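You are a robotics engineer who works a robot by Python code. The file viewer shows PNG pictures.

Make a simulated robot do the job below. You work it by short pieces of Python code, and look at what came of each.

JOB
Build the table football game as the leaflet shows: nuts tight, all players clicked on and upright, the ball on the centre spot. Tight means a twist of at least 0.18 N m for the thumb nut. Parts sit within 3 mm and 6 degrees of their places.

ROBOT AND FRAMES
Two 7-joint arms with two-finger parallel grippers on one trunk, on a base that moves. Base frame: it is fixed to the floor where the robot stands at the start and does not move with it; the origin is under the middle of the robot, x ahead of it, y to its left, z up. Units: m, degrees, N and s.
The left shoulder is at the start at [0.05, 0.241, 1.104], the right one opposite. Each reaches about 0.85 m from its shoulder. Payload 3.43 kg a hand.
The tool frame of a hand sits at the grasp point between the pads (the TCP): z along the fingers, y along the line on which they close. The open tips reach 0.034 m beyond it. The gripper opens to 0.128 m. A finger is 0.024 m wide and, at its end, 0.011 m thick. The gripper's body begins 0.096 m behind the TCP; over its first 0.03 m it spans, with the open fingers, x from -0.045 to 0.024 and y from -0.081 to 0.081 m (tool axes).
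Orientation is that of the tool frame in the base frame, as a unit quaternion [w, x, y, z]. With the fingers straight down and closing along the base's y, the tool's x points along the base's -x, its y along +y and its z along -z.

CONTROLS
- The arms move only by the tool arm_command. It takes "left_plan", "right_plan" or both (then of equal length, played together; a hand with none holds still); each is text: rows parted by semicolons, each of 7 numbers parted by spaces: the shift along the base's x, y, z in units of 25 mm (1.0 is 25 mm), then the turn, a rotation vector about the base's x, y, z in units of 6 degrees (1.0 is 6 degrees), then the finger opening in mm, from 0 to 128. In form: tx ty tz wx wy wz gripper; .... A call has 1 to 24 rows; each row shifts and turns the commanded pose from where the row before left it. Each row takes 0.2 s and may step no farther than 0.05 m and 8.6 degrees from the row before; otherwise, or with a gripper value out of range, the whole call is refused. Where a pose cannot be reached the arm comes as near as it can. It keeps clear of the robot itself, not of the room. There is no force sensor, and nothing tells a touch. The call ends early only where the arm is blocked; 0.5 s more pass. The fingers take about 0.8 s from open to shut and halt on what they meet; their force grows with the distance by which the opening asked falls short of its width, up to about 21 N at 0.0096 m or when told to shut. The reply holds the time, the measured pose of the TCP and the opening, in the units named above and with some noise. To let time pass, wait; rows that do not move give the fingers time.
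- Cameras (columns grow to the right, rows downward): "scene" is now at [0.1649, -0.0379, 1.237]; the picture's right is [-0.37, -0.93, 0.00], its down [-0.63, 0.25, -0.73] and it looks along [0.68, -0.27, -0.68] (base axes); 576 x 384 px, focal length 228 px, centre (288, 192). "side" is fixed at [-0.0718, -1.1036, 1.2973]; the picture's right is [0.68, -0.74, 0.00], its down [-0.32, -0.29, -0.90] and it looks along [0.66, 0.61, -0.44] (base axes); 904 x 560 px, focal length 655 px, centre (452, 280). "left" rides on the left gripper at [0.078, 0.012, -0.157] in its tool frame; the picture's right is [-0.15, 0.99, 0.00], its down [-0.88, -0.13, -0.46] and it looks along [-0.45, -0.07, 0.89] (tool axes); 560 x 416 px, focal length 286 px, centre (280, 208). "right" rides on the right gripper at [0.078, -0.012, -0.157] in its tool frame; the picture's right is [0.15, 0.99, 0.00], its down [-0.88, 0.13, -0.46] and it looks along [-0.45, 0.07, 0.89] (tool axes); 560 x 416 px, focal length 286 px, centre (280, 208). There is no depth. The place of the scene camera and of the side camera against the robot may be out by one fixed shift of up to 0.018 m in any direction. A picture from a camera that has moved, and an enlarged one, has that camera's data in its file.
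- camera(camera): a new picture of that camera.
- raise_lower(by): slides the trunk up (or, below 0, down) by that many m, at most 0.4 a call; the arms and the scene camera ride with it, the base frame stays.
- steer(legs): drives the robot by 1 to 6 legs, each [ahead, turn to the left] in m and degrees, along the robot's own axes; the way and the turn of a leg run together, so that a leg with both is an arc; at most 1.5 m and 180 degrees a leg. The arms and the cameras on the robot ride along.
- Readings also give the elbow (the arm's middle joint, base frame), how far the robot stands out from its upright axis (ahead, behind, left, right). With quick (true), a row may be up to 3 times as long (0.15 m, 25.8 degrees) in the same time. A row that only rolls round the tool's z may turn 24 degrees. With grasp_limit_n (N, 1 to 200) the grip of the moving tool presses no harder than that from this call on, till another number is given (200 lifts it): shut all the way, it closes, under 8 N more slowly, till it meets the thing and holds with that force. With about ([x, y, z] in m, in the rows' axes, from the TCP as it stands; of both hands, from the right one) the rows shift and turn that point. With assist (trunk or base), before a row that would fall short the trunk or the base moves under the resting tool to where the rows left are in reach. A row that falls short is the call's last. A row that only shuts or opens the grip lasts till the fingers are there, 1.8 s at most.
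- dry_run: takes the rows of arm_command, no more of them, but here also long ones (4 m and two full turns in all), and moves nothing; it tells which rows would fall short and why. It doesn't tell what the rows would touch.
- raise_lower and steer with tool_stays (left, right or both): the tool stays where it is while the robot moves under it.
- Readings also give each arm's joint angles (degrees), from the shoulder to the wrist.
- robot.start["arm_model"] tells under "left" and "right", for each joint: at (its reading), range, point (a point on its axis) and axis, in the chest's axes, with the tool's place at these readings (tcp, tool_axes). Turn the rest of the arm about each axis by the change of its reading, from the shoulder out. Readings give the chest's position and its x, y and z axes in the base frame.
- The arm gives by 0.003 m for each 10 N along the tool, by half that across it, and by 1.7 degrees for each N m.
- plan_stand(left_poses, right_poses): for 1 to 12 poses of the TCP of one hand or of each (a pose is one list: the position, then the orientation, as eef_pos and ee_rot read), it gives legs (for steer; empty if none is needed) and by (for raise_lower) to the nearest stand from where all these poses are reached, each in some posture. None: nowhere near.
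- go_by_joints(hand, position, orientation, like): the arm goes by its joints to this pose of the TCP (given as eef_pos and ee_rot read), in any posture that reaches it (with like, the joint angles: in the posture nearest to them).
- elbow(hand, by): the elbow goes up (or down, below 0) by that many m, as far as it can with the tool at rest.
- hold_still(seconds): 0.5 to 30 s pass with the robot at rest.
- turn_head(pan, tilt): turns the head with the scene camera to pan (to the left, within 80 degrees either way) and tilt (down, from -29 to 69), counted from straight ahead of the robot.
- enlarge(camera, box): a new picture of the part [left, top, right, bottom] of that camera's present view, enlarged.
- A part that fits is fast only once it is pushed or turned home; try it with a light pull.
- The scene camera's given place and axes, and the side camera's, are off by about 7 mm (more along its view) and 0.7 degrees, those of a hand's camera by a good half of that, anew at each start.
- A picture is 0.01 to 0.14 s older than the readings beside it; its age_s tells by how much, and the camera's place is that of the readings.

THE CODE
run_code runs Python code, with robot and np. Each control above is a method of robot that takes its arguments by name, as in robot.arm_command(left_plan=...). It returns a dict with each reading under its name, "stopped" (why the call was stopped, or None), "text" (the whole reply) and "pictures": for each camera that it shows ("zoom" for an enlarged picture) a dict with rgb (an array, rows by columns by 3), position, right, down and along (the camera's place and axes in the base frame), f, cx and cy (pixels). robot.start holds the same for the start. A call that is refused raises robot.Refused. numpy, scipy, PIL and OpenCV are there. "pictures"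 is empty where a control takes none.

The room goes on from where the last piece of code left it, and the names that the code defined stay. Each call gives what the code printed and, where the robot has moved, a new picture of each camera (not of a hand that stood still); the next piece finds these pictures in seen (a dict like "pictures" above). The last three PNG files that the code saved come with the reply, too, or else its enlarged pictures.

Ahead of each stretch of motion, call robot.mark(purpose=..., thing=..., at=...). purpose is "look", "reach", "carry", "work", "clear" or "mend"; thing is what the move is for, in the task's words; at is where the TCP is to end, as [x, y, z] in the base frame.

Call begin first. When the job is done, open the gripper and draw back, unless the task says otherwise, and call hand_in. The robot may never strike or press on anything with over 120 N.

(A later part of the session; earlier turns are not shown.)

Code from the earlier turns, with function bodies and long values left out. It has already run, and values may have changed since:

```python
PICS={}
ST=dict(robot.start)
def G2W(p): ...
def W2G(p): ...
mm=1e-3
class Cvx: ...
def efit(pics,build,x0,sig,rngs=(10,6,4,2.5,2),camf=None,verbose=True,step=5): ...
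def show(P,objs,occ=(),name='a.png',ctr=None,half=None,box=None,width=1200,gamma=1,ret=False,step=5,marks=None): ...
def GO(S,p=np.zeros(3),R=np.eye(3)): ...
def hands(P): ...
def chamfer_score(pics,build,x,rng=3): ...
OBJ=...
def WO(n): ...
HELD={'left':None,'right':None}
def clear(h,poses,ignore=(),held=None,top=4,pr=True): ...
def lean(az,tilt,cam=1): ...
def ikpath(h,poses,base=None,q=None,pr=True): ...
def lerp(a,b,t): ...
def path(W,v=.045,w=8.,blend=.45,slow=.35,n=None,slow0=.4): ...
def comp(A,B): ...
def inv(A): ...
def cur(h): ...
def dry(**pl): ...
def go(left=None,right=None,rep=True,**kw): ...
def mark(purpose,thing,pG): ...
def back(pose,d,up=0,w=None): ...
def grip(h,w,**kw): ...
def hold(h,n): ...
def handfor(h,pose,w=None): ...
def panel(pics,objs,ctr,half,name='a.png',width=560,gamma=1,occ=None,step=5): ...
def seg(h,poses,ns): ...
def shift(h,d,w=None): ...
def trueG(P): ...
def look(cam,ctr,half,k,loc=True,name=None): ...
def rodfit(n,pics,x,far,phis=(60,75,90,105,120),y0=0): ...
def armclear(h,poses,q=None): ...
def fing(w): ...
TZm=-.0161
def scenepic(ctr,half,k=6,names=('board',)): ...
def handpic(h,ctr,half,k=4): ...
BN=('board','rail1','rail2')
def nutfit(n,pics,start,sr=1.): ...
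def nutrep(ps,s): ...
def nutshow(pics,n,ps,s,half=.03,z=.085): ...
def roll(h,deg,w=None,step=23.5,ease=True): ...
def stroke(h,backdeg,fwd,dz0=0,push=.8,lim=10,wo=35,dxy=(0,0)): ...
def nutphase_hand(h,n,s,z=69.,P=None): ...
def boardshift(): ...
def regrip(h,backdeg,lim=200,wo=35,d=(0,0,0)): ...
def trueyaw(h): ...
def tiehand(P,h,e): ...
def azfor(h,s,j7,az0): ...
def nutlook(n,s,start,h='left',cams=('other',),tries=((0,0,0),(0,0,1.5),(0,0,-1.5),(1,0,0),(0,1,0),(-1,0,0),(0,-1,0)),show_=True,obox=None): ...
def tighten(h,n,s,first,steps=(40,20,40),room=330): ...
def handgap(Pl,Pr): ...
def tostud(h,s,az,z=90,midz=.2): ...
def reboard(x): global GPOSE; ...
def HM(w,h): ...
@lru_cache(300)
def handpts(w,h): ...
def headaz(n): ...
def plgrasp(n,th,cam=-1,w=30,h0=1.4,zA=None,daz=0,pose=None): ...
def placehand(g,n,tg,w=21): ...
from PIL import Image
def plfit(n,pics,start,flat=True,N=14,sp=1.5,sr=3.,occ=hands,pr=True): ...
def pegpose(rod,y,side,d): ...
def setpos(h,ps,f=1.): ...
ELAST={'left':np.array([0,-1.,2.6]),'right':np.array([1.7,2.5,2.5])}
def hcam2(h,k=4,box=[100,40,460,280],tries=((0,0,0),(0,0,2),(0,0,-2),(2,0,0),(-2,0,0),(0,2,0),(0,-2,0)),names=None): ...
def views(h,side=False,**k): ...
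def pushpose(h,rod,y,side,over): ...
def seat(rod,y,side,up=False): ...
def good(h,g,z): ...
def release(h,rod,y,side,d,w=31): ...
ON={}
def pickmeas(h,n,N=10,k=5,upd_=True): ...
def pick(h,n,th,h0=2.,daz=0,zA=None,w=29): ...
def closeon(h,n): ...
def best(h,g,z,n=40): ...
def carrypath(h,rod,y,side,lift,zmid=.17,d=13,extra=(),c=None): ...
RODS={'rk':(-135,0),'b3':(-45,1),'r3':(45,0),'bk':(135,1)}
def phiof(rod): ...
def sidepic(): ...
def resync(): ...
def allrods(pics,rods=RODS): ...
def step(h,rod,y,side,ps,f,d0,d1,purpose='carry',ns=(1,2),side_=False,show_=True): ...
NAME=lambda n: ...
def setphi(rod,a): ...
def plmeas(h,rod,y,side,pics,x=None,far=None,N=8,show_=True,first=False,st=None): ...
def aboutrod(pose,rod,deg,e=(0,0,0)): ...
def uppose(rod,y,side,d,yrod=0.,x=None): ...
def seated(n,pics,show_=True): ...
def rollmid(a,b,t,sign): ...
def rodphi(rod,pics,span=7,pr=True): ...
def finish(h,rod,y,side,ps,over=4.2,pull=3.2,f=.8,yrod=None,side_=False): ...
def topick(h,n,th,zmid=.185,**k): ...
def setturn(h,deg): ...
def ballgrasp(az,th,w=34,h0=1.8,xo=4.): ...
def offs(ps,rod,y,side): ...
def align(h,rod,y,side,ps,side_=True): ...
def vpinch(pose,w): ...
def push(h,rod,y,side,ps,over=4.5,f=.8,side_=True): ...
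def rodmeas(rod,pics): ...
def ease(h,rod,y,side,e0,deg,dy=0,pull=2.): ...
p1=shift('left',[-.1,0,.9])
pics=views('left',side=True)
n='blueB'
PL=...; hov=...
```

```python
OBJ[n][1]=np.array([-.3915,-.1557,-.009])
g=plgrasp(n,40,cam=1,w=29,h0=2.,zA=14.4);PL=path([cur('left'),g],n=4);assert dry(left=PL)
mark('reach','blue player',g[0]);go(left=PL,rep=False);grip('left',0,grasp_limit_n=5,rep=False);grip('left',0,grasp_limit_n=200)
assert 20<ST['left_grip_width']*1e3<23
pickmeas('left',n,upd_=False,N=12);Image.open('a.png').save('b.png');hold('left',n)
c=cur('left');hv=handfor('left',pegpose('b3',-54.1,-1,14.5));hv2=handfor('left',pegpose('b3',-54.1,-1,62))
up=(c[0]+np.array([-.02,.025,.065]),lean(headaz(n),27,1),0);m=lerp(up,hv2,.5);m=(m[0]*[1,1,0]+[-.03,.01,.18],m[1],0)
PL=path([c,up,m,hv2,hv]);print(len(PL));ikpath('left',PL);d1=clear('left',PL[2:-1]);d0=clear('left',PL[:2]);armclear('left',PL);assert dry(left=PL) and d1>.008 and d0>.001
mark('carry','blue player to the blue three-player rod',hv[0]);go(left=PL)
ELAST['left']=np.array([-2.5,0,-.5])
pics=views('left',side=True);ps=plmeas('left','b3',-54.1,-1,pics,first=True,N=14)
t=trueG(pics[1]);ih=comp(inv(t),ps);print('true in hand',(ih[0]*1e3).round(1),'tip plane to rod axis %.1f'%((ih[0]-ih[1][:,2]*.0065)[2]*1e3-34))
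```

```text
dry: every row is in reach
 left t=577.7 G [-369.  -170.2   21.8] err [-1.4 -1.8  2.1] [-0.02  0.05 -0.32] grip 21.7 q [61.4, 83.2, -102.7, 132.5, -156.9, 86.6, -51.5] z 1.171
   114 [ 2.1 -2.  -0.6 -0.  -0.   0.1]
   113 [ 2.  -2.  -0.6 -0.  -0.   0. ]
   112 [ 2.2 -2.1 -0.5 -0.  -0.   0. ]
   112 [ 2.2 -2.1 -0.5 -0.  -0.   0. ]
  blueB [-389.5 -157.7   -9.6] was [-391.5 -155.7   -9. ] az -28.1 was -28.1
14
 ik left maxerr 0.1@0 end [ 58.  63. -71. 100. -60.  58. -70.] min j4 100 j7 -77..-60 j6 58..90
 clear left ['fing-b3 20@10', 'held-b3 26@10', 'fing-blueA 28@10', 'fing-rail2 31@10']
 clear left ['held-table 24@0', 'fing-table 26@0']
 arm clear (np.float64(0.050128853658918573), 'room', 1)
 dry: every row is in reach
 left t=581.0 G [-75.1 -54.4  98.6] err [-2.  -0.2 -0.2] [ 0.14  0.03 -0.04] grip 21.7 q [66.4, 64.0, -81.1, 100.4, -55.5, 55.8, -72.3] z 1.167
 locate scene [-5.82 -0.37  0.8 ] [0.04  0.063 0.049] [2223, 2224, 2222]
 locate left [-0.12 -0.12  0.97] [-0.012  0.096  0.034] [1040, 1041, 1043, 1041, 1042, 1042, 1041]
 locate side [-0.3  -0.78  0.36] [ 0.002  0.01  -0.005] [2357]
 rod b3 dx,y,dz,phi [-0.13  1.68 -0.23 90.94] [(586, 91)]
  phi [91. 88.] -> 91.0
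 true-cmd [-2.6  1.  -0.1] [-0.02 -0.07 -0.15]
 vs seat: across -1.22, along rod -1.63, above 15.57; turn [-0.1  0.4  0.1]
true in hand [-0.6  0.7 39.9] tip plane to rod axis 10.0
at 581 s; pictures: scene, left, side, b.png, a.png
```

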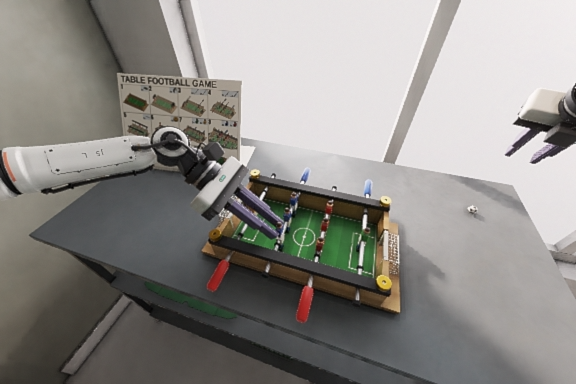

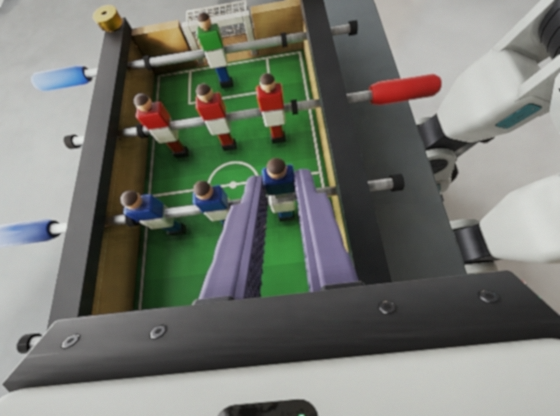

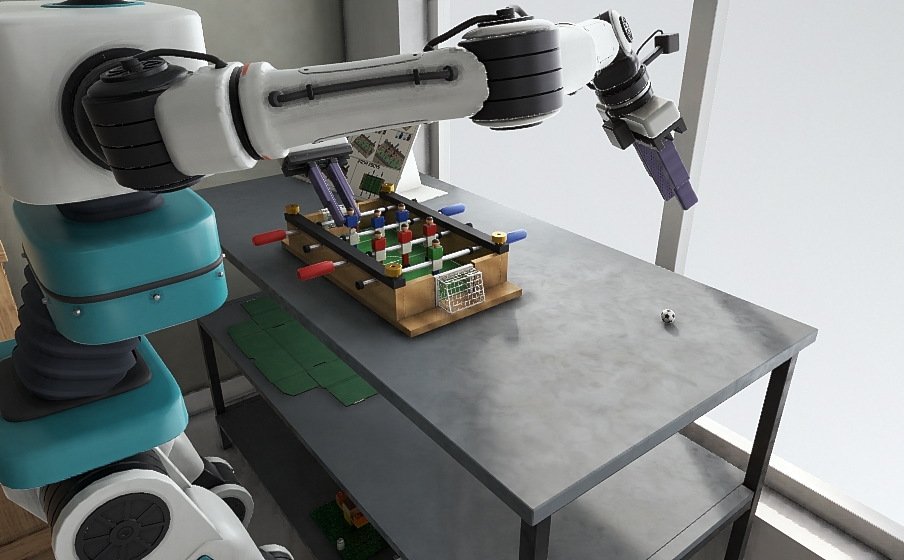

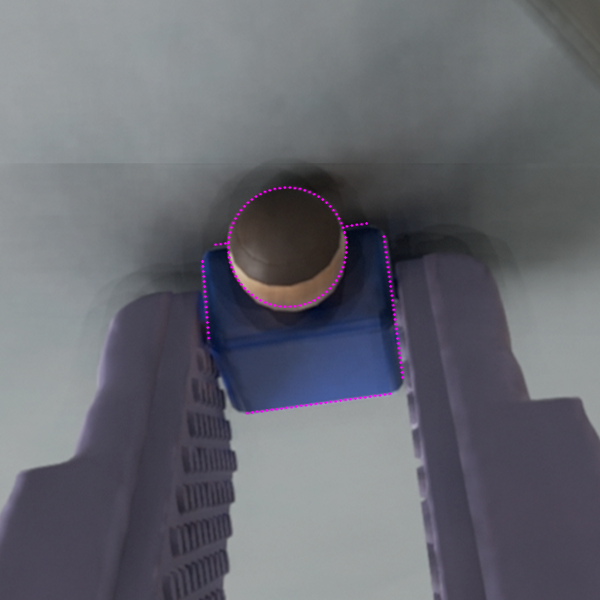

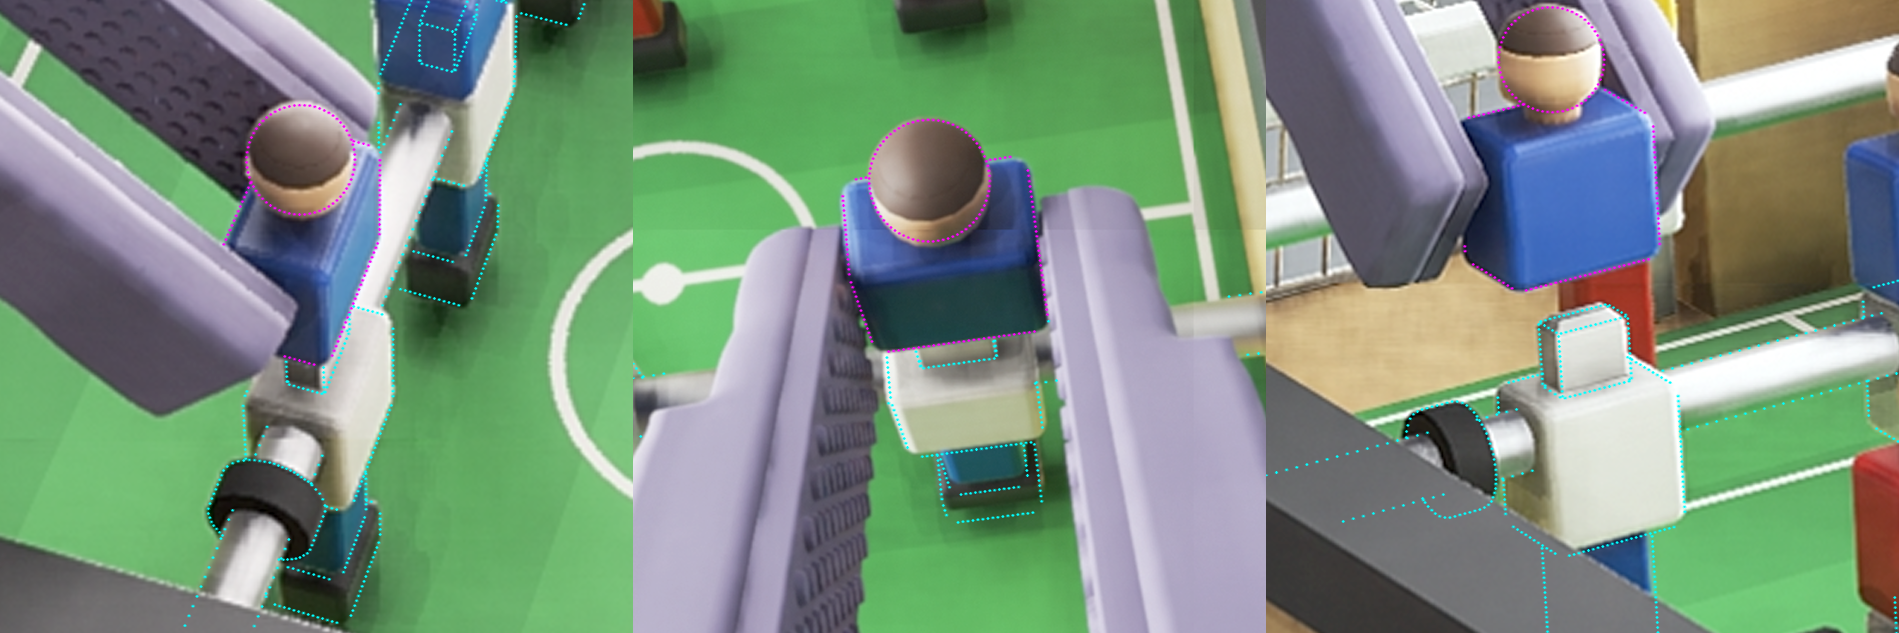

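```python
_rm=rodmeas
def rodmeas(rod,pics):
    ph=phiof(rod);fx=[P for P in pics if P['cam'] in('scene','side')]
    if rod=='r3' or len(fx)<2: fx=pics
    v=rodfit(rod,fx,*RODS[rod],phis=(ph-2,ph+2),y0=OBJ[rod][1][1]*1e3);setphi(rod,ph)
    E=[rodphi(rod,[P],pr=False) for P in pics if P['cam']!='side'];a=v[3] if len(E)<2 else (v[3]*2+E[1])/3;print('  phi',np.round(E,1),'-> %.1f'%a);setphi(rod,a)
ps=plmeas('left','b3',-54.1,-1,pics,st=ps,show_=False)
ps=align('left','b3',-54.1,-1,ps)
```

```text
rod b3 dx,y,dz,phi [-0.13  1.71 -0.23 90.92] [(589, 91), (588, 91)]
  phi [91.  88.5] -> 90.1
 true-cmd [-2.6  1.  -0.1] [-0.02 -0.07 -0.15]
 vs seat: across -0.88, along rod -1.66, above 15.58; turn [-0.1  1.3 -0.1]
 left t=581.8 G [-73.8 -53.6  92.3] err [-1.  -0.5  0.3] [-0.1 -0.  -0.1] grip 21.7 q [65.2, 63.5, -81.0, 99.4, -54.5, 55.4, -74.0] z 1.167
 locate scene [-5.94 -0.39  0.84] [0.042 0.057 0.05 ] [2218, 2219, 2217]
 locate left [ 0.91 -0.8   1.56] [-0.06   0.107  0.033] [999, 998, 999, 999, 998, 999, 998]
 locate side [-0.29 -0.8   0.35] [ 0.003  0.011 -0.004] [2352]
 rod b3 dx,y,dz,phi [-0.13  1.7  -0.22 90.94] [(570, 91), (566, 91)]
  phi [91.1 88.1] -> 90.0
 true-cmd [-2.   0.2  0.5] [-0.23 -0.02 -0.16]
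 vs seat: across 0.73, along rod -1.38, above 9.63; turn [-0.3 -0.9  0. ]
Traceback (most recent call last):
  File "code269", line 8, in <module>
    ps=align('left','b3',-54.1,-1,ps)
  File "code244", line 6, in align
    o=offs(ps,rod,y,side);assert np.abs(o[:2]).max()<1.1,o
                                 ^^^^^^^^^^^^^^^^^^^^^^^
AssertionError: [ 0.735  -1.3766  9.634 ]
at 582 s; pictures: scene, left, side, a.png
```

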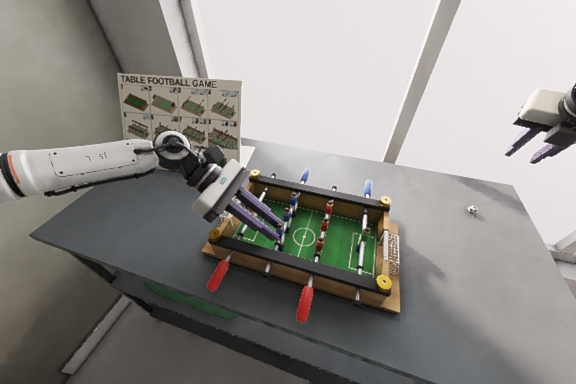

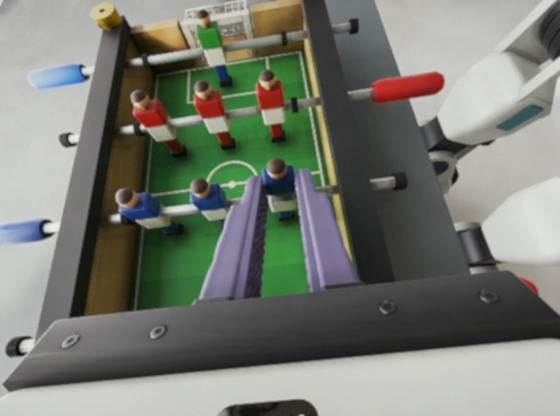

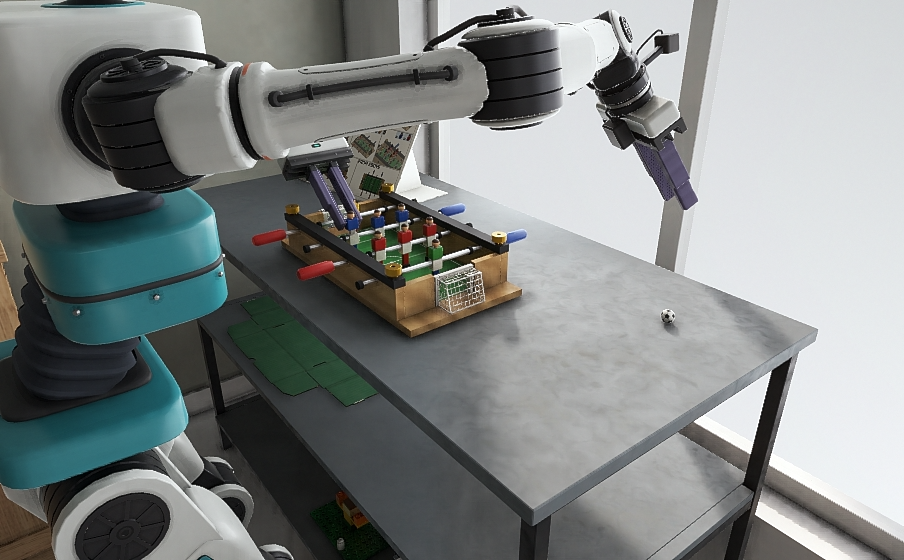

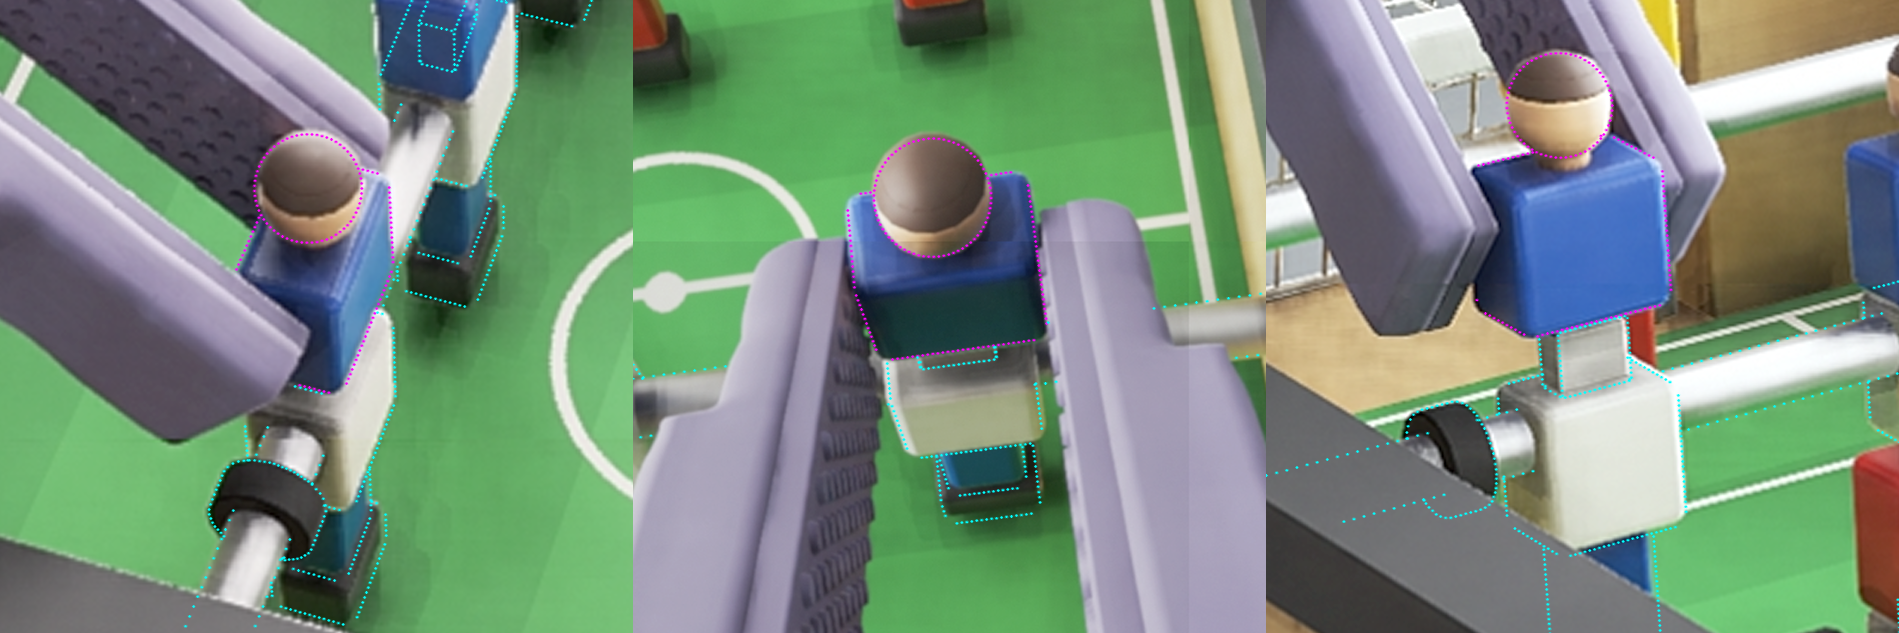

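```python
setphi('b3',90.6)
ps=step('left','b3',-54.1,-1,ps,.8,9.5,3.5,purpose='work',ns=(2,3),side_=True);print(offs(ps,'b3',-54.1,-1))
```

```text
left t=583.0 G [-74.  -53.3  85.2] err [-2.1 -1.5  3.9] [ 0.29 -0.03 -0.08] grip 21.7 q [64.4, 63.0, -81.3, 98.9, -55.4, 54.5, -74.6] z 1.167
 locate scene [-5.9  -0.42  0.66] [0.045 0.062 0.05 ] [2222, 2222, 2222]
 locate left [-0.27 -0.88  0.89] [ 0.06  -0.035 -0.018] [902, 901, 900, 902, 901, 900, 902]
 locate side [-0.28 -0.82  0.36] [ 0.003  0.011 -0.003] [2338]
 rod b3 dx,y,dz,phi [ 0.27  1.39 -0.26 93.48] [(567, 93), (567, 94)]
  phi [93.6 90.6] -> 92.5
 true-cmd [-2.5 -0.3  1.5] [ 0.14  0.   -0.09]
 vs seat: across 0.08, along rod -0.06, above -0.06; turn [ 0.1 -1.8 -0. ]
[ 0.0815 -0.0589 -0.0628]
at 583 s; pictures: scene, left, side, a.png
```

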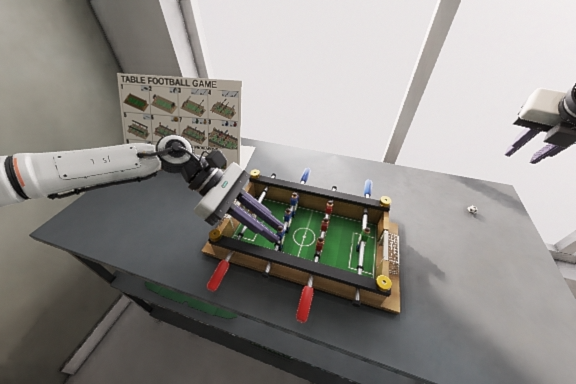

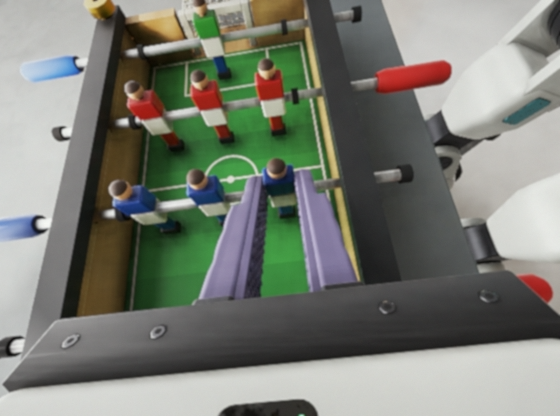

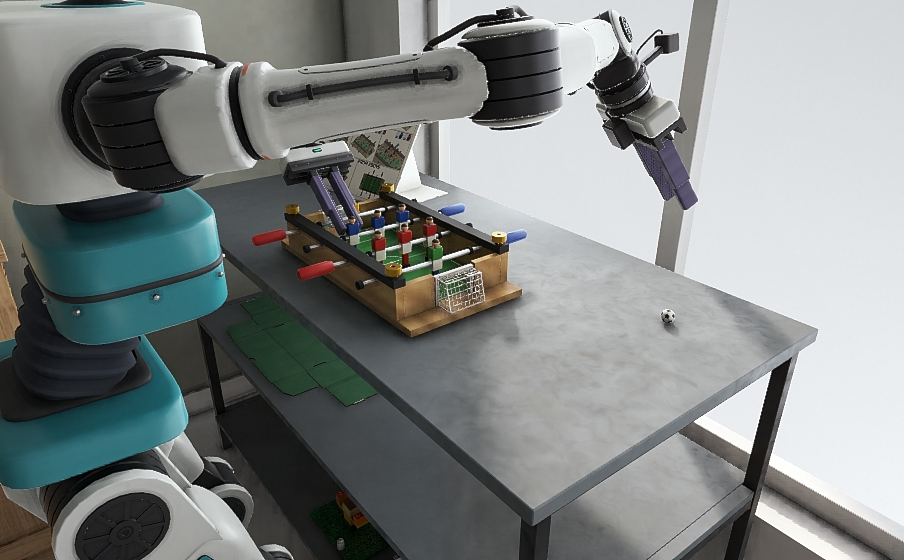

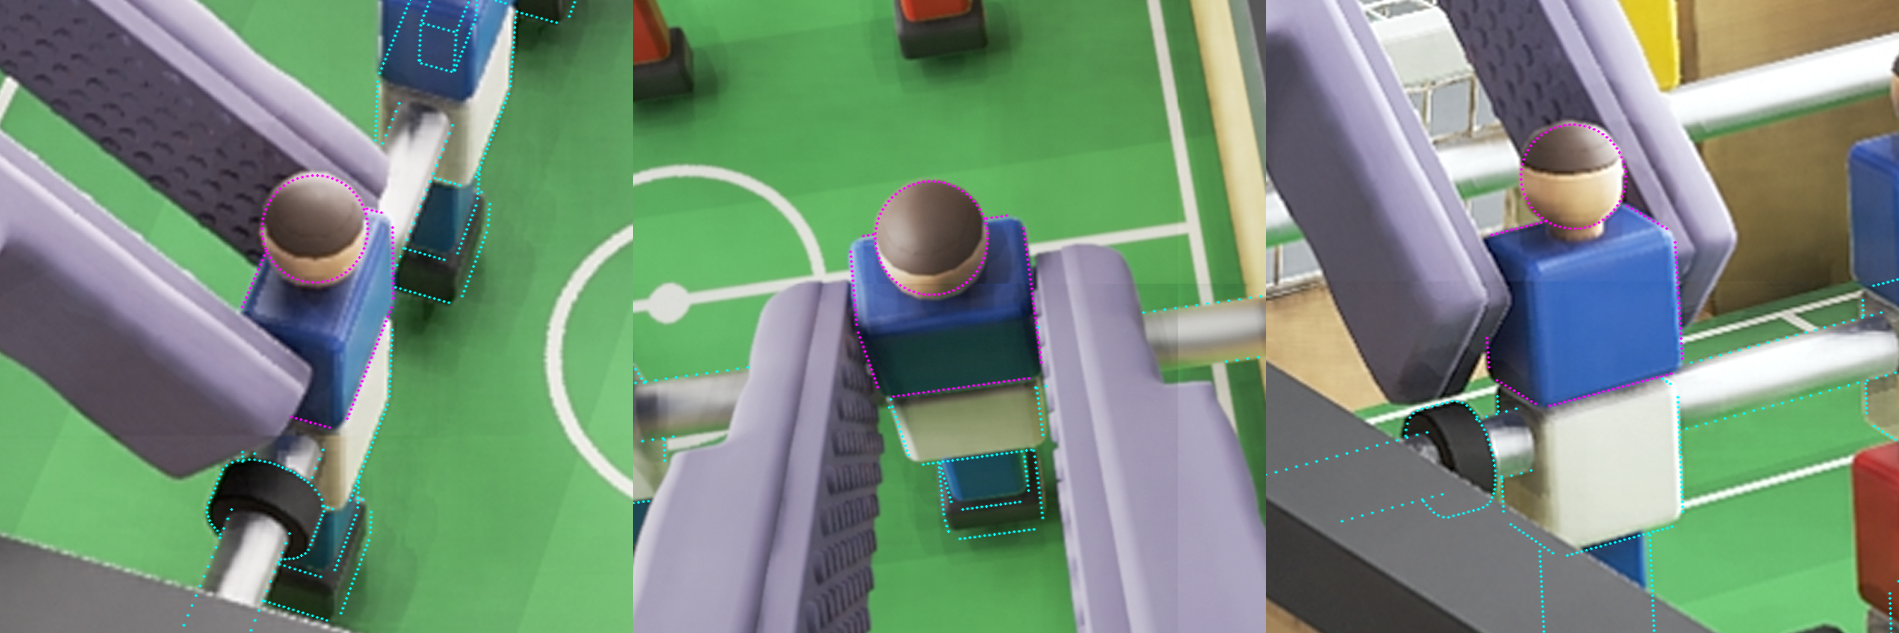

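```python
e0=np.array([-2.1,.2,.3]);c=shift('left',[1.2,0,-3.2])
mark('work','click the blue player on',c[0]);go(left=seg('left',[c],[2]))
ELAST['left']=ELAST['left']+[-1.1,0,3.2];P=hcam2('left');print(ELAST['left'])
ps=ease('left','b3',-54.1,-1,e0,-2.3,dy=-1.7,pull=2.4)
```

```text
left t=583.6 G [-74.2 -53.2  85. ] err [-3.6 -1.5  6.9] [ 0.18 -0.4  -0.15] grip 21.7 q [64.1, 62.9, -81.1, 98.6, -54.8, 54.5, -75.1] z 1.167
 locate left [ 1.35 -0.54  1.15] [ 0.054  0.094 -0.05 ] [914, 913, 915, 912, 916, 914, 913]
[-3.9675 -0.2255  4.4493]
 left t=584.9 G [-76.4 -55.3  83.3] err [-2.3 -1.8 -0.2] [0.13 0.4  0.04] grip 21.7 q [62.7, 63.6, -80.2, 98.5, -52.8, 54.4, -77.3] z 1.167
 locate scene [-6.1  -0.27  0.82] [0.037 0.047 0.052] [2237, 2239, 2239]
 locate left [ 1.32 -0.12  0.66] [-0.178  0.106  0.089] [941, 942, 941, 940, 942, 940, 943]
 locate side [-0.28 -0.77  0.34] [ 0.002  0.01  -0.005] [2340]
 rod b3 dx,y,dz,phi [ 0.23 -0.77  0.22 90.04] [(548, 90), (546, 90)]
  phi [90.2 86.7] -> 88.9
 true-cmd [-1.6 -0.8 -1. ] [ 0.    0.15 -0.05]
 vs seat: across 0.16, along rod -0.10, above 0.15; turn [-0.1 -0.   0.3]
at 585 s; pictures: scene, side, a.png
```

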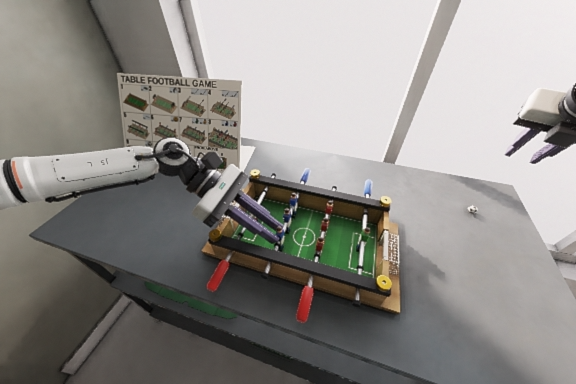

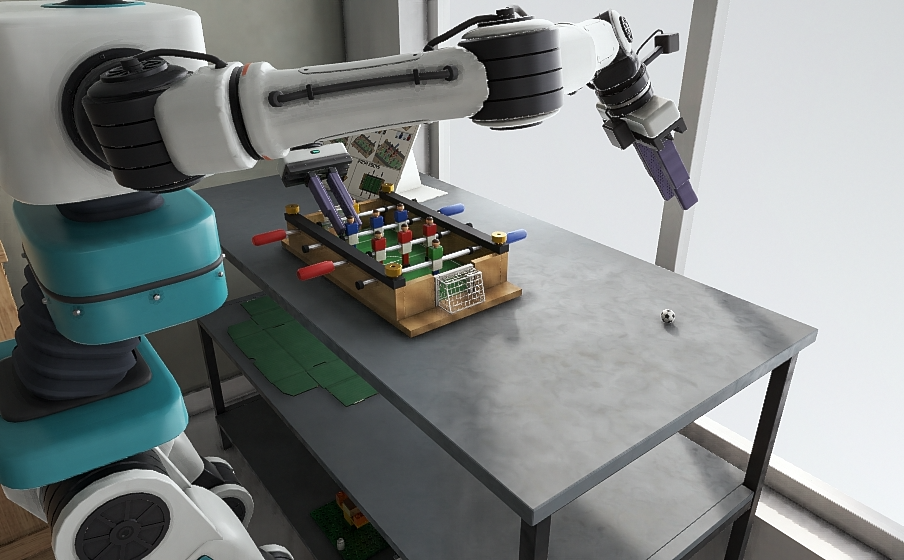

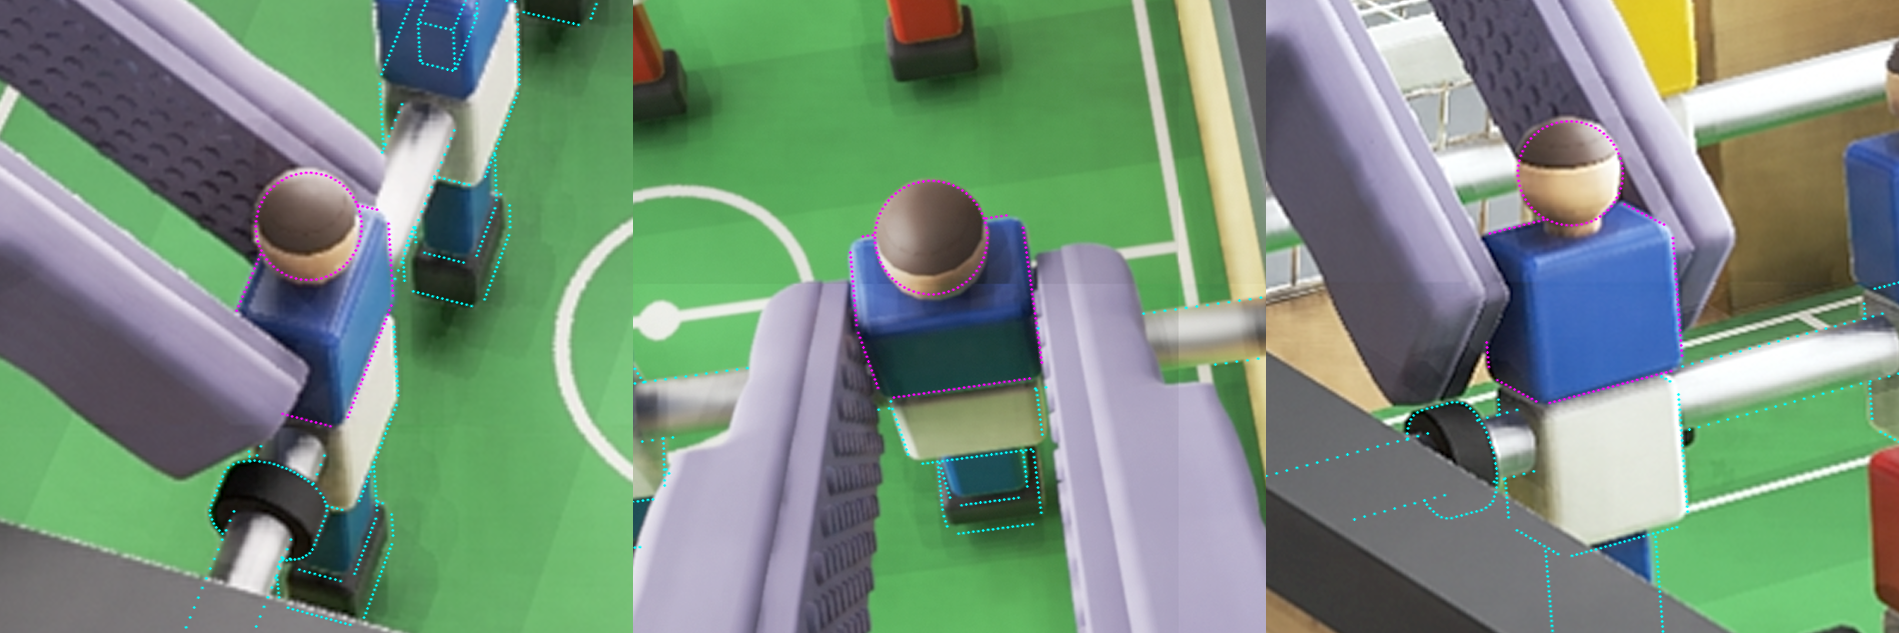

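```python
mark('clear','blue player',cur('left')[0])
release('left','b3',-54.1,-1,[.2,0,-1.7])
setphi('b3',89.6);resync()
c=cur('left');u=back(c,.03,.05,36);park=(np.array([-.30,-.08,.21]),lean(180,25,-1),60)
PL=path([c,u,park]);ikpath('left',PL);d1=clear('left',PL);armclear('left',PL)
gb,d=ballgrasp(-110,35,w=36);hovb=back(gb,.02,.022);PR=path([cur('right'),hovb],n=len(PL));ikpath('right',PR+[gb]);armclear('right',PR+[gb]);clear('right',PR+[gb])
assert d1>.004 and dry(left=PL) and dry(right=PR+[gb])
mark('reach','ball',hovb[0]);go(left=PL,right=PR)
Ps=scenepic([0,0,.06],(.28,.19),names=BN);Pd=sidepic()
for rod in RODS: rodmeas(rod,[Ps,Pd])
resync()
for n in ON:
    rod,y,side=ON[n];s=seat(rod,y,side)
    q=plfit(n,[Ps,Pd],s,flat=False,N=10,sr=2,sp=1.,pr=False,occ=lambda P:hands(P)+[WO(m) for m in ON if m!=n]+[WO('rail1'),WO('rail2')])
    print(n,'vs seat',offs(q,rod,y,side).round(2),'abs',((q[0]+q[1][:,2]*.01)*1e3-[RODS[rod][0],y,66.7]).round(1),'lean',np.degrees(q[1][:2,2]).round(1))
show(Pd,[],[],name='a.png',ctr=G2W([0,0,.05]),half=(.17,.09),width=1700)
```

```text
left t=585.7 G [-76.6 -55.   83. ] err [-2.7 -1.5  1.2] [ 0.19 -0.25 -0.14] grip 30.5 q [62.4, 63.6, -80.1, 98.2, -52.4, 54.4, -77.9] z 1.167
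 ik left maxerr 0.0@7 end [ 80.  80. -69.  93. -67.  95. -74.] min j4 93 j7 -76..-70 j6 57..95
 clear left ['fing-blueB 7@0', 'fing-b3 14@0', 'fing-blueA 15@0', 'fing-rail2 15@0']
 arm clear (np.float64(0.10993707296315049), 'room', 7)
 ik right maxerr 0.0@8 end [  78.   30.  -99.   52. -121.   49.   59.] min j4 52 j7 57..62 j6 49..66
 arm clear (np.float64(0.1798549335795609), 'table', 8)
 clear right ['fing-table 2@8', 'fing-ball 6@8']
 dry: every row is in reach
 dry: every row is in reach
 left t=588.2 G [-300.3  -80.3  212.7] err [-0.3 -0.3  2.7] [-0.12 -0.1   0.14] grip 63.1 q [80.7, 79.9, -69.2, 93.3, -66.5, 95.4, -73.1] z 1.167
 right t=588.2 G [425.5 213.9  60.5] err [ 0.8 -0.9  1.6] [-0.27 -0.07 -0.13] grip 35.9 q [84.0, 33.2, -102.9, 60.3, -118.1, 52.9, 62.1] z 1.167
 locate scene [-5.9  -0.25  0.69] [0.034 0.052 0.05 ] [2365, 2364, 2366]
 locate side [-0.25 -0.79  0.35] [ 0.003  0.011 -0.003] [2390]
 rod rk dx,y,dz,phi [ 0.21  0.09 -0.2  88.23] [(612, 88), (612, 88)]
  phi [88.] -> 88.2
 rod b3 dx,y,dz,phi [-0.14  0.22 -0.21 89.9 ] [(546, 90), (545, 90)]
  phi [89.6] -> 89.9
 rod r3 dx,y,dz,phi [ 0.4   0.59 -0.12 89.66] [(538, 90), (536, 90)]
  phi [93.] -> 89.7
 rod bk dx,y,dz,phi [ 0.4   1.15 -0.14 90.41] [(603, 90), (602, 90)]
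  phi [90.6] -> 90.4
green vs seat [ 0.16 -0.33 -0.12] abs [ 1.   0.8 -0.3] lean [2.  0.1]
yellow vs seat [-0.54  0.37 -0.39] abs [-0.1  0.6 -0.6] lean [0.  0.6]
redB vs seat [ 0.19  0.22 -0.32] abs [ 0.7  0.8 -0.4] lean [ 0.4 -0.2]
blueC vs seat [-0.65  0.18 -0.38] abs [-0.9  0.2 -0.6] lean [-0.4 -0.9]
redC vs seat [ 0.46  0.1  -0.35] abs [ 0.8  0.7 -0.5] lean [-0.3 -0. ]
redA vs seat [ 0.53 -0.26 -0.12] abs [ 1.   0.3 -0.2] lean [0.4 0. ]
blueA vs seat [-0.15 -0.15 -0.08] abs [-0.5 -0.  -0.3] lean [-0.9 -0.7]
blueB vs seat [-0.25 -0.16 -0.17] abs [-0.5  0.  -0.4] lean [-0.8 -0.3]
at 588 s; pictures: scene, right, left, side, a.png
```

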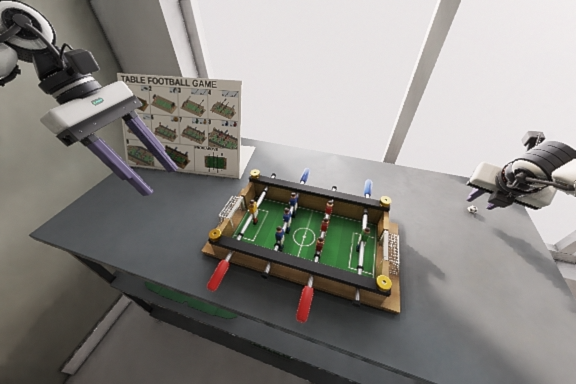

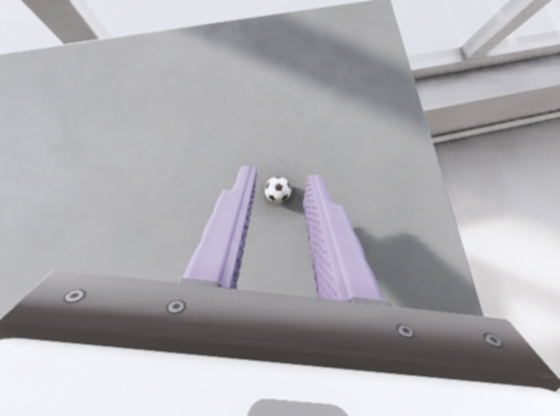

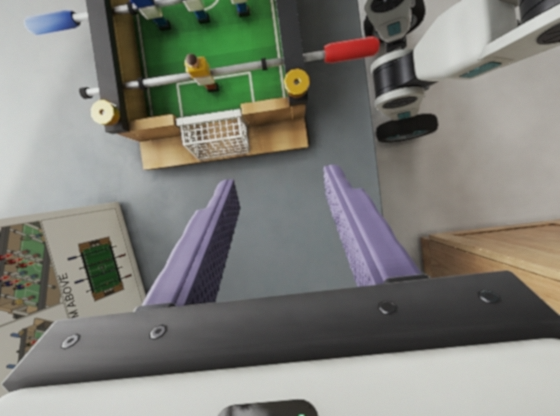

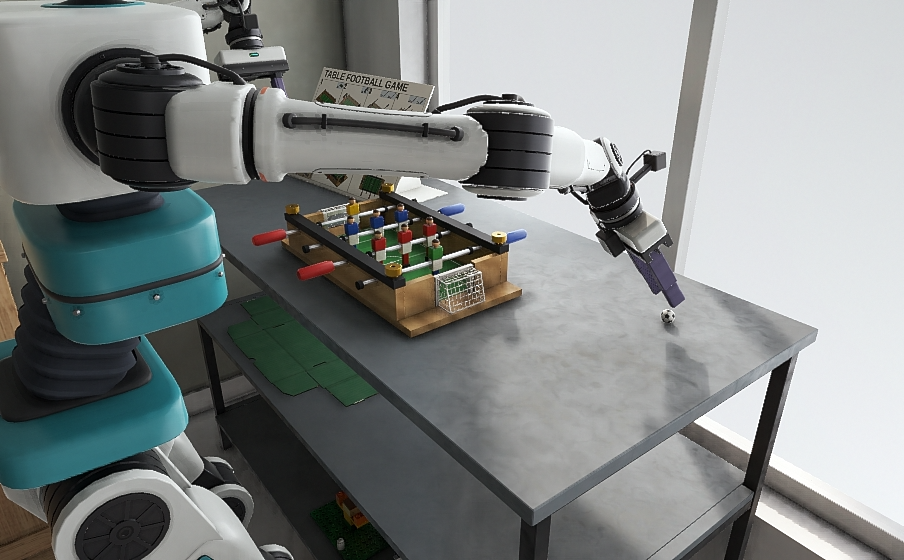

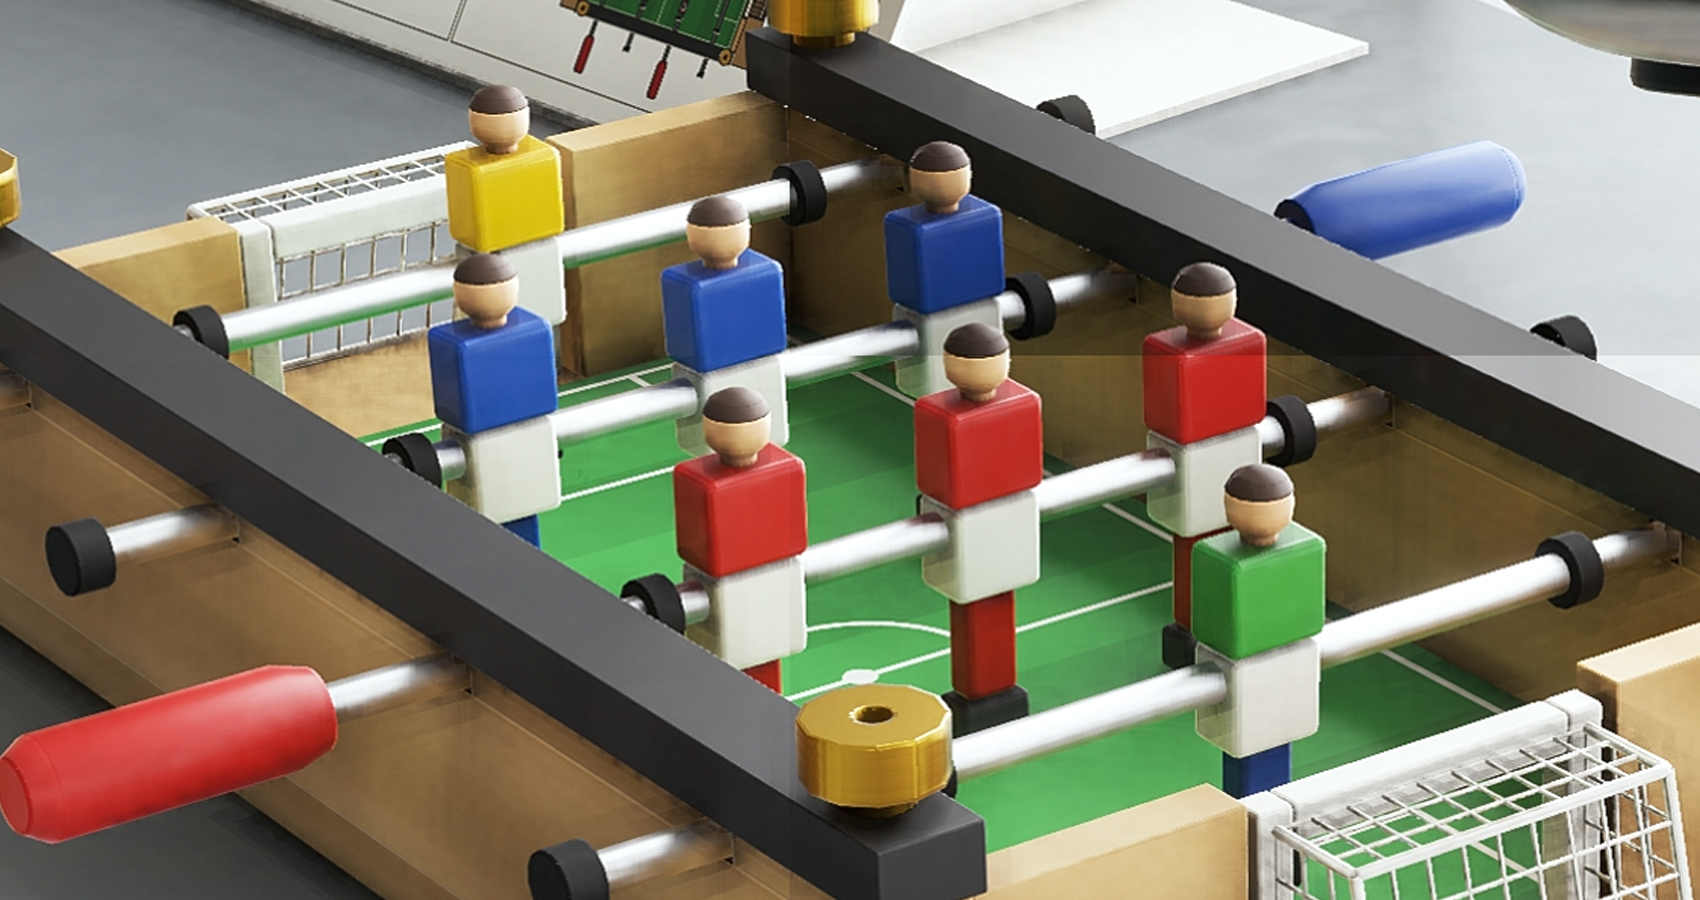

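```python
L=[(k,P['st']['t']) for k,P in PICS.items() if P['cam']=='side' and P['st']['t']>470];print(L)
def byt(t): return PICS[min(L,key=lambda a:abs(a[1]-t))[0]]
ims=[]
for t in(488.3,490.4,520.5,588.2):
    P=dict(byt(t));P['d']=Pd['d'].copy();o=show(P,[],[],ctr=G2W([-.135,0,.066]),half=(.018,.03),width=460,ret=True).copy()
    for yy in range(0,o.shape[0],64): o[yy,::4]=(255,0,255)
    ims.append(o)
h=min(i.shape[0] for i in ims);Image.fromarray(np.hstack([i[:h] for i in ims])).save('a.png')
```

```text
[('side225', 475.0), ('side227', 479.7), ('side229', 480.8), ('side231', 481.8), ('side233', 481.8), ('side239', 485.0), ('side241', 486.9), ('side243', 488.3), ('side245', 489.3), ('side247', 489.5), ('side249', 490.4), ('side252', 496.6), ('side259', 508.7), ('side262', 512.2), ('side264', 513.1), ('side266', 515.2), ('side268', 520.5), ('side270', 521.4), ('side272', 522.5), ('side274', 524.5), ('side280', 543.7), ('side282', 544.3), ('side284', 545.2), ('side286', 548.1), ('side288', 549.1), ('side290', 550.0), ('side292', 551.1), ('side294', 552.2), ('side296', 553.1), ('side298', 554.1), ('side300', 555.4), ('side302', 556.2), ('side306', 566.3), ('side308', 567.0), ('side310', 568.0), ('side312', 568.9), ('side314', 570.2), ('side316', 570.5), ('side320', 581.0), ('side322', 581.8), ('side324', 583.0), ('side326', 584.9), ('side328', 588.2)]
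at 588 s; pictures: a.png
```

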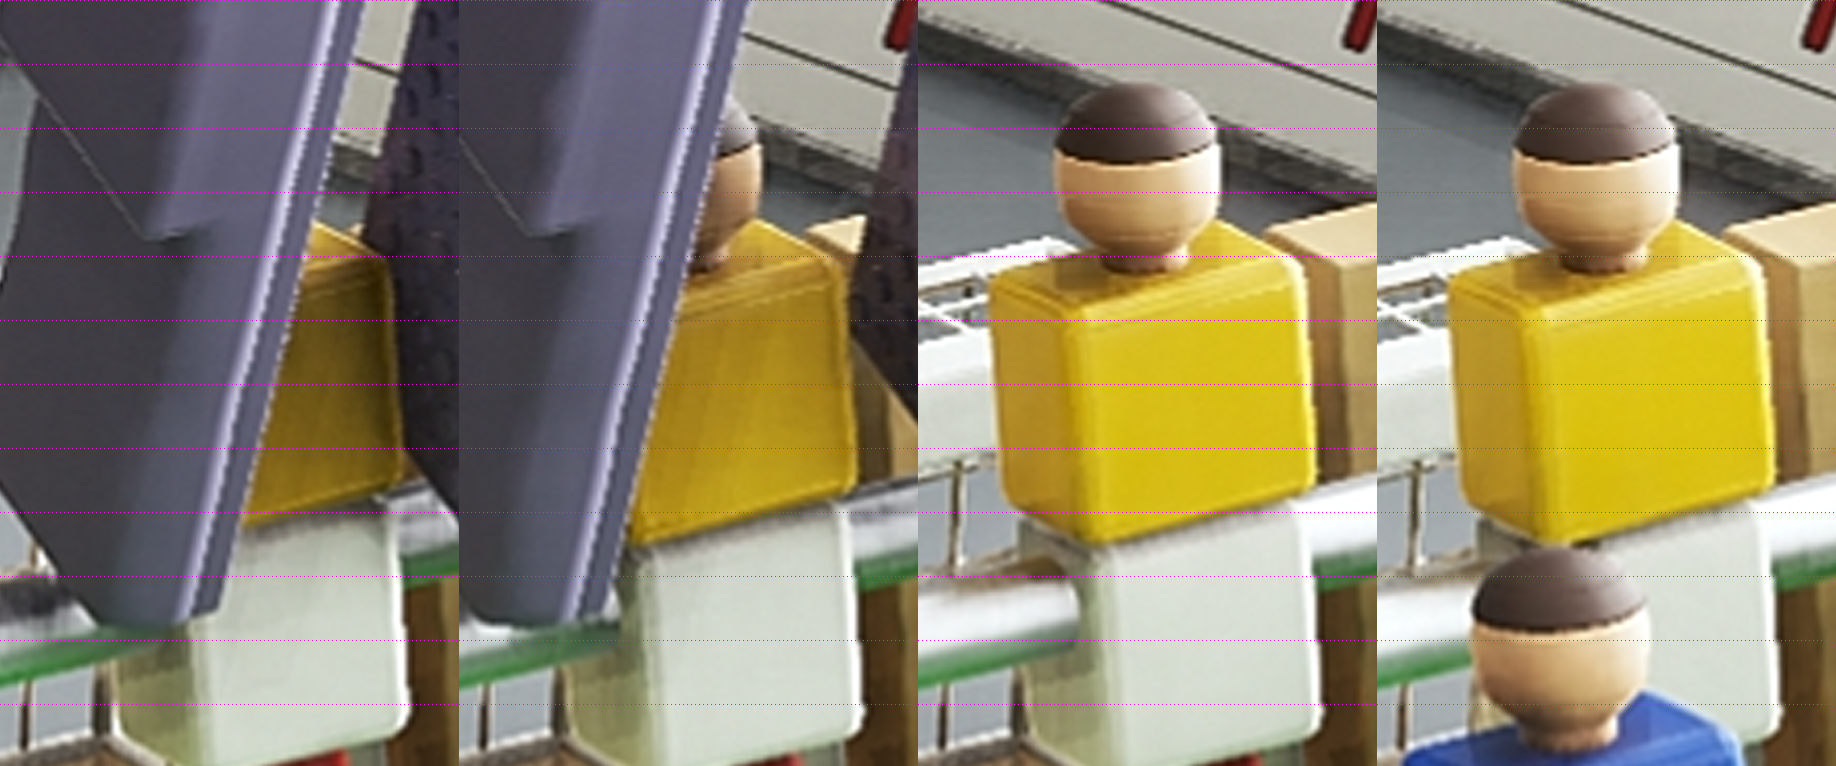

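```python
print([(c.r,c.V) for c in OBJ['ball'][0]])
Ph=handpic('right',OBJ['ball'][1],.03,6);Pb=look('side',OBJ['ball'][1],.04,6);Pb['d']=Pd['d'].copy()
def ballfit(pics,p0,sz=.3,r=None,occ=lambda P:hands(P)):
    S=OBJ['ball'][0] if r is None else [Cvx([[0,0,0]],r)];O={id(P):occ(P) for P in pics};b=lambda x,P:([GO(S,p0+x*mm,np.eye(3))],O[id(P)]);rs=np.random.RandomState(0);out=[]
    for t in range(8):
        x=efit(pics,b,rs.randn(3)*[1.5,1.5,sz]*(t>0),[3,3,sz],rngs=(16,10,6,4,3,2),step=3,verbose=False);out.append((chamfer_score(pics,b,x),x))
    out.sort(key=lambda t:-t[0]);print('  ball',[round(o[0]) for o in out],(p0*1e3+out[0][1]).round(2));return p0+out[0][1]*mm
p0=OBJ['ball'][1]*[1,1,0]+[0,0,TZm+.011]
pb=ballfit([Ph],p0);pb2=ballfit([Pb],p0,sz=.1)
panel([Ph,Pb],[GO(OBJ['ball'][0],pb,np.eye(3))],pb,.025,width=600)
```

```text
[(0.011, array([[0., 0., 0.]]))]
  ball [89, 86, 84, 84, 80, 77, 31, 22] [432.64 236.96  -5.99]
  ball [45, 45, 44, 44, 44, 44, 44, 44] [433.62 237.2   -5.11]
at 588 s; pictures: a.png
```

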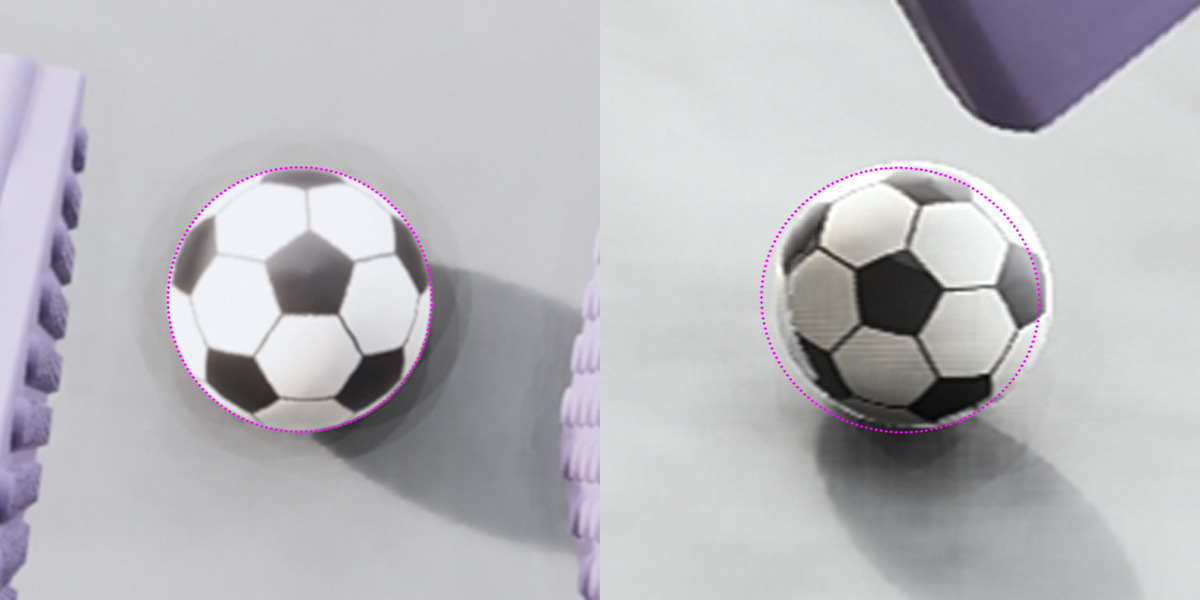

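```python
OBJ['ball'][1]=np.array([.4327,.2370,TZm+.011])
gb,d=ballgrasp(-110,35,w=29,h0=1.1);print(d)
mark('reach','ball',gb[0]);go(right=path([cur('right'),back(gb,.004,.012,32),gb],n=5),rep=False)
grip('right',0,grasp_limit_n=4,rep=False);grip('right',0,grasp_limit_n=9)
Ph=handpic('right',OBJ['ball'][1],.03,6);pb=ballfit([Ph],OBJ['ball'][1]-[0,0,.0007]);OBJ['ball'][1]=pb;hold('right','ball');print((HELD['right'][1]*1e3).round(1))
panel([Ph],[GO(OBJ['ball'][0],pb,np.eye(3))],pb,.03,width=600)
def ballhand(z,xy=(0,0),az=5): R=lean(az,0,1);return (np.array([xy[0]*mm,xy[1]*mm,z*mm])-R@HELD['right'][1],R,0)
c=cur('right');hv=ballhand(11+10);top=ballhand(135);up=(c[0]+np.array([-.01,-.02,.1]),c[1],0);m=lerp(up,top,.55);m=(m[0]*[1,1,0]+[0,0,.185],m[1],0)
PR=path([c,up,m,top,hv],blend=.35);print(len(PR));Q,E=ikpath('right',PR);print(np.degrees(Q[-8:]).round(0));clear('right',PR[1:],top=6);armclear('right',PR);handgap([cur('left')],PR);dry(right=PR+[ballhand(10)])
```

```text
6.484008123060738
 right t=591.5 G [429.3 225.1  19.2] err [ 0.9 -0.2 -0.6] [-0.41 -0.05 -0.11] grip 20.8 q [79.3, 28.9, -102.5, 50.9, -117.4, 48.0, 59.1] z 1.167
  ball [90, 87, 86, 84, 80, 32, 29, 28] [432.4  236.56  -6.59]
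[-5.3 -0.1 28.4]
17
 ik right maxerr 0.0@16 end [ 84. -10. -99.  54. -90.  80. 150.] min j4 54 j7 61..151 j6 51..93
[[ 96.   7. -92.  68. -96.  93. 124.]
 [ 96.   3. -92.  65. -92.  93. 132.]
 [ 95.  -2. -92.  62. -89.  93. 139.]
 [ 95.  -6. -92.  59. -86.  91. 146.]
 [ 92.  -9. -94.  57. -86.  88. 151.]
 [ 88.  -9. -97.  56. -88.  84. 150.]
 [ 86. -10. -98.  55. -89.  81. 150.]
 [ 84. -10. -99.  54. -90.  80. 150.]]
 clear right ['fing-board 15@15', 'fing-r3 19@15', 'fing-redC 20@15', 'held-board 21@15', 'fing-blueA 24@15', 'fing-redB 26@13']
 arm clear (np.float64(0.16674149287514878), 'rail1', 16)
 hand gap [615 614 588 548 508 470 435 400 367 336 304 273 244 229 233 235 235]
 dry: every row is in reach
at 592 s; pictures: scene, right, left, side, a.png
```

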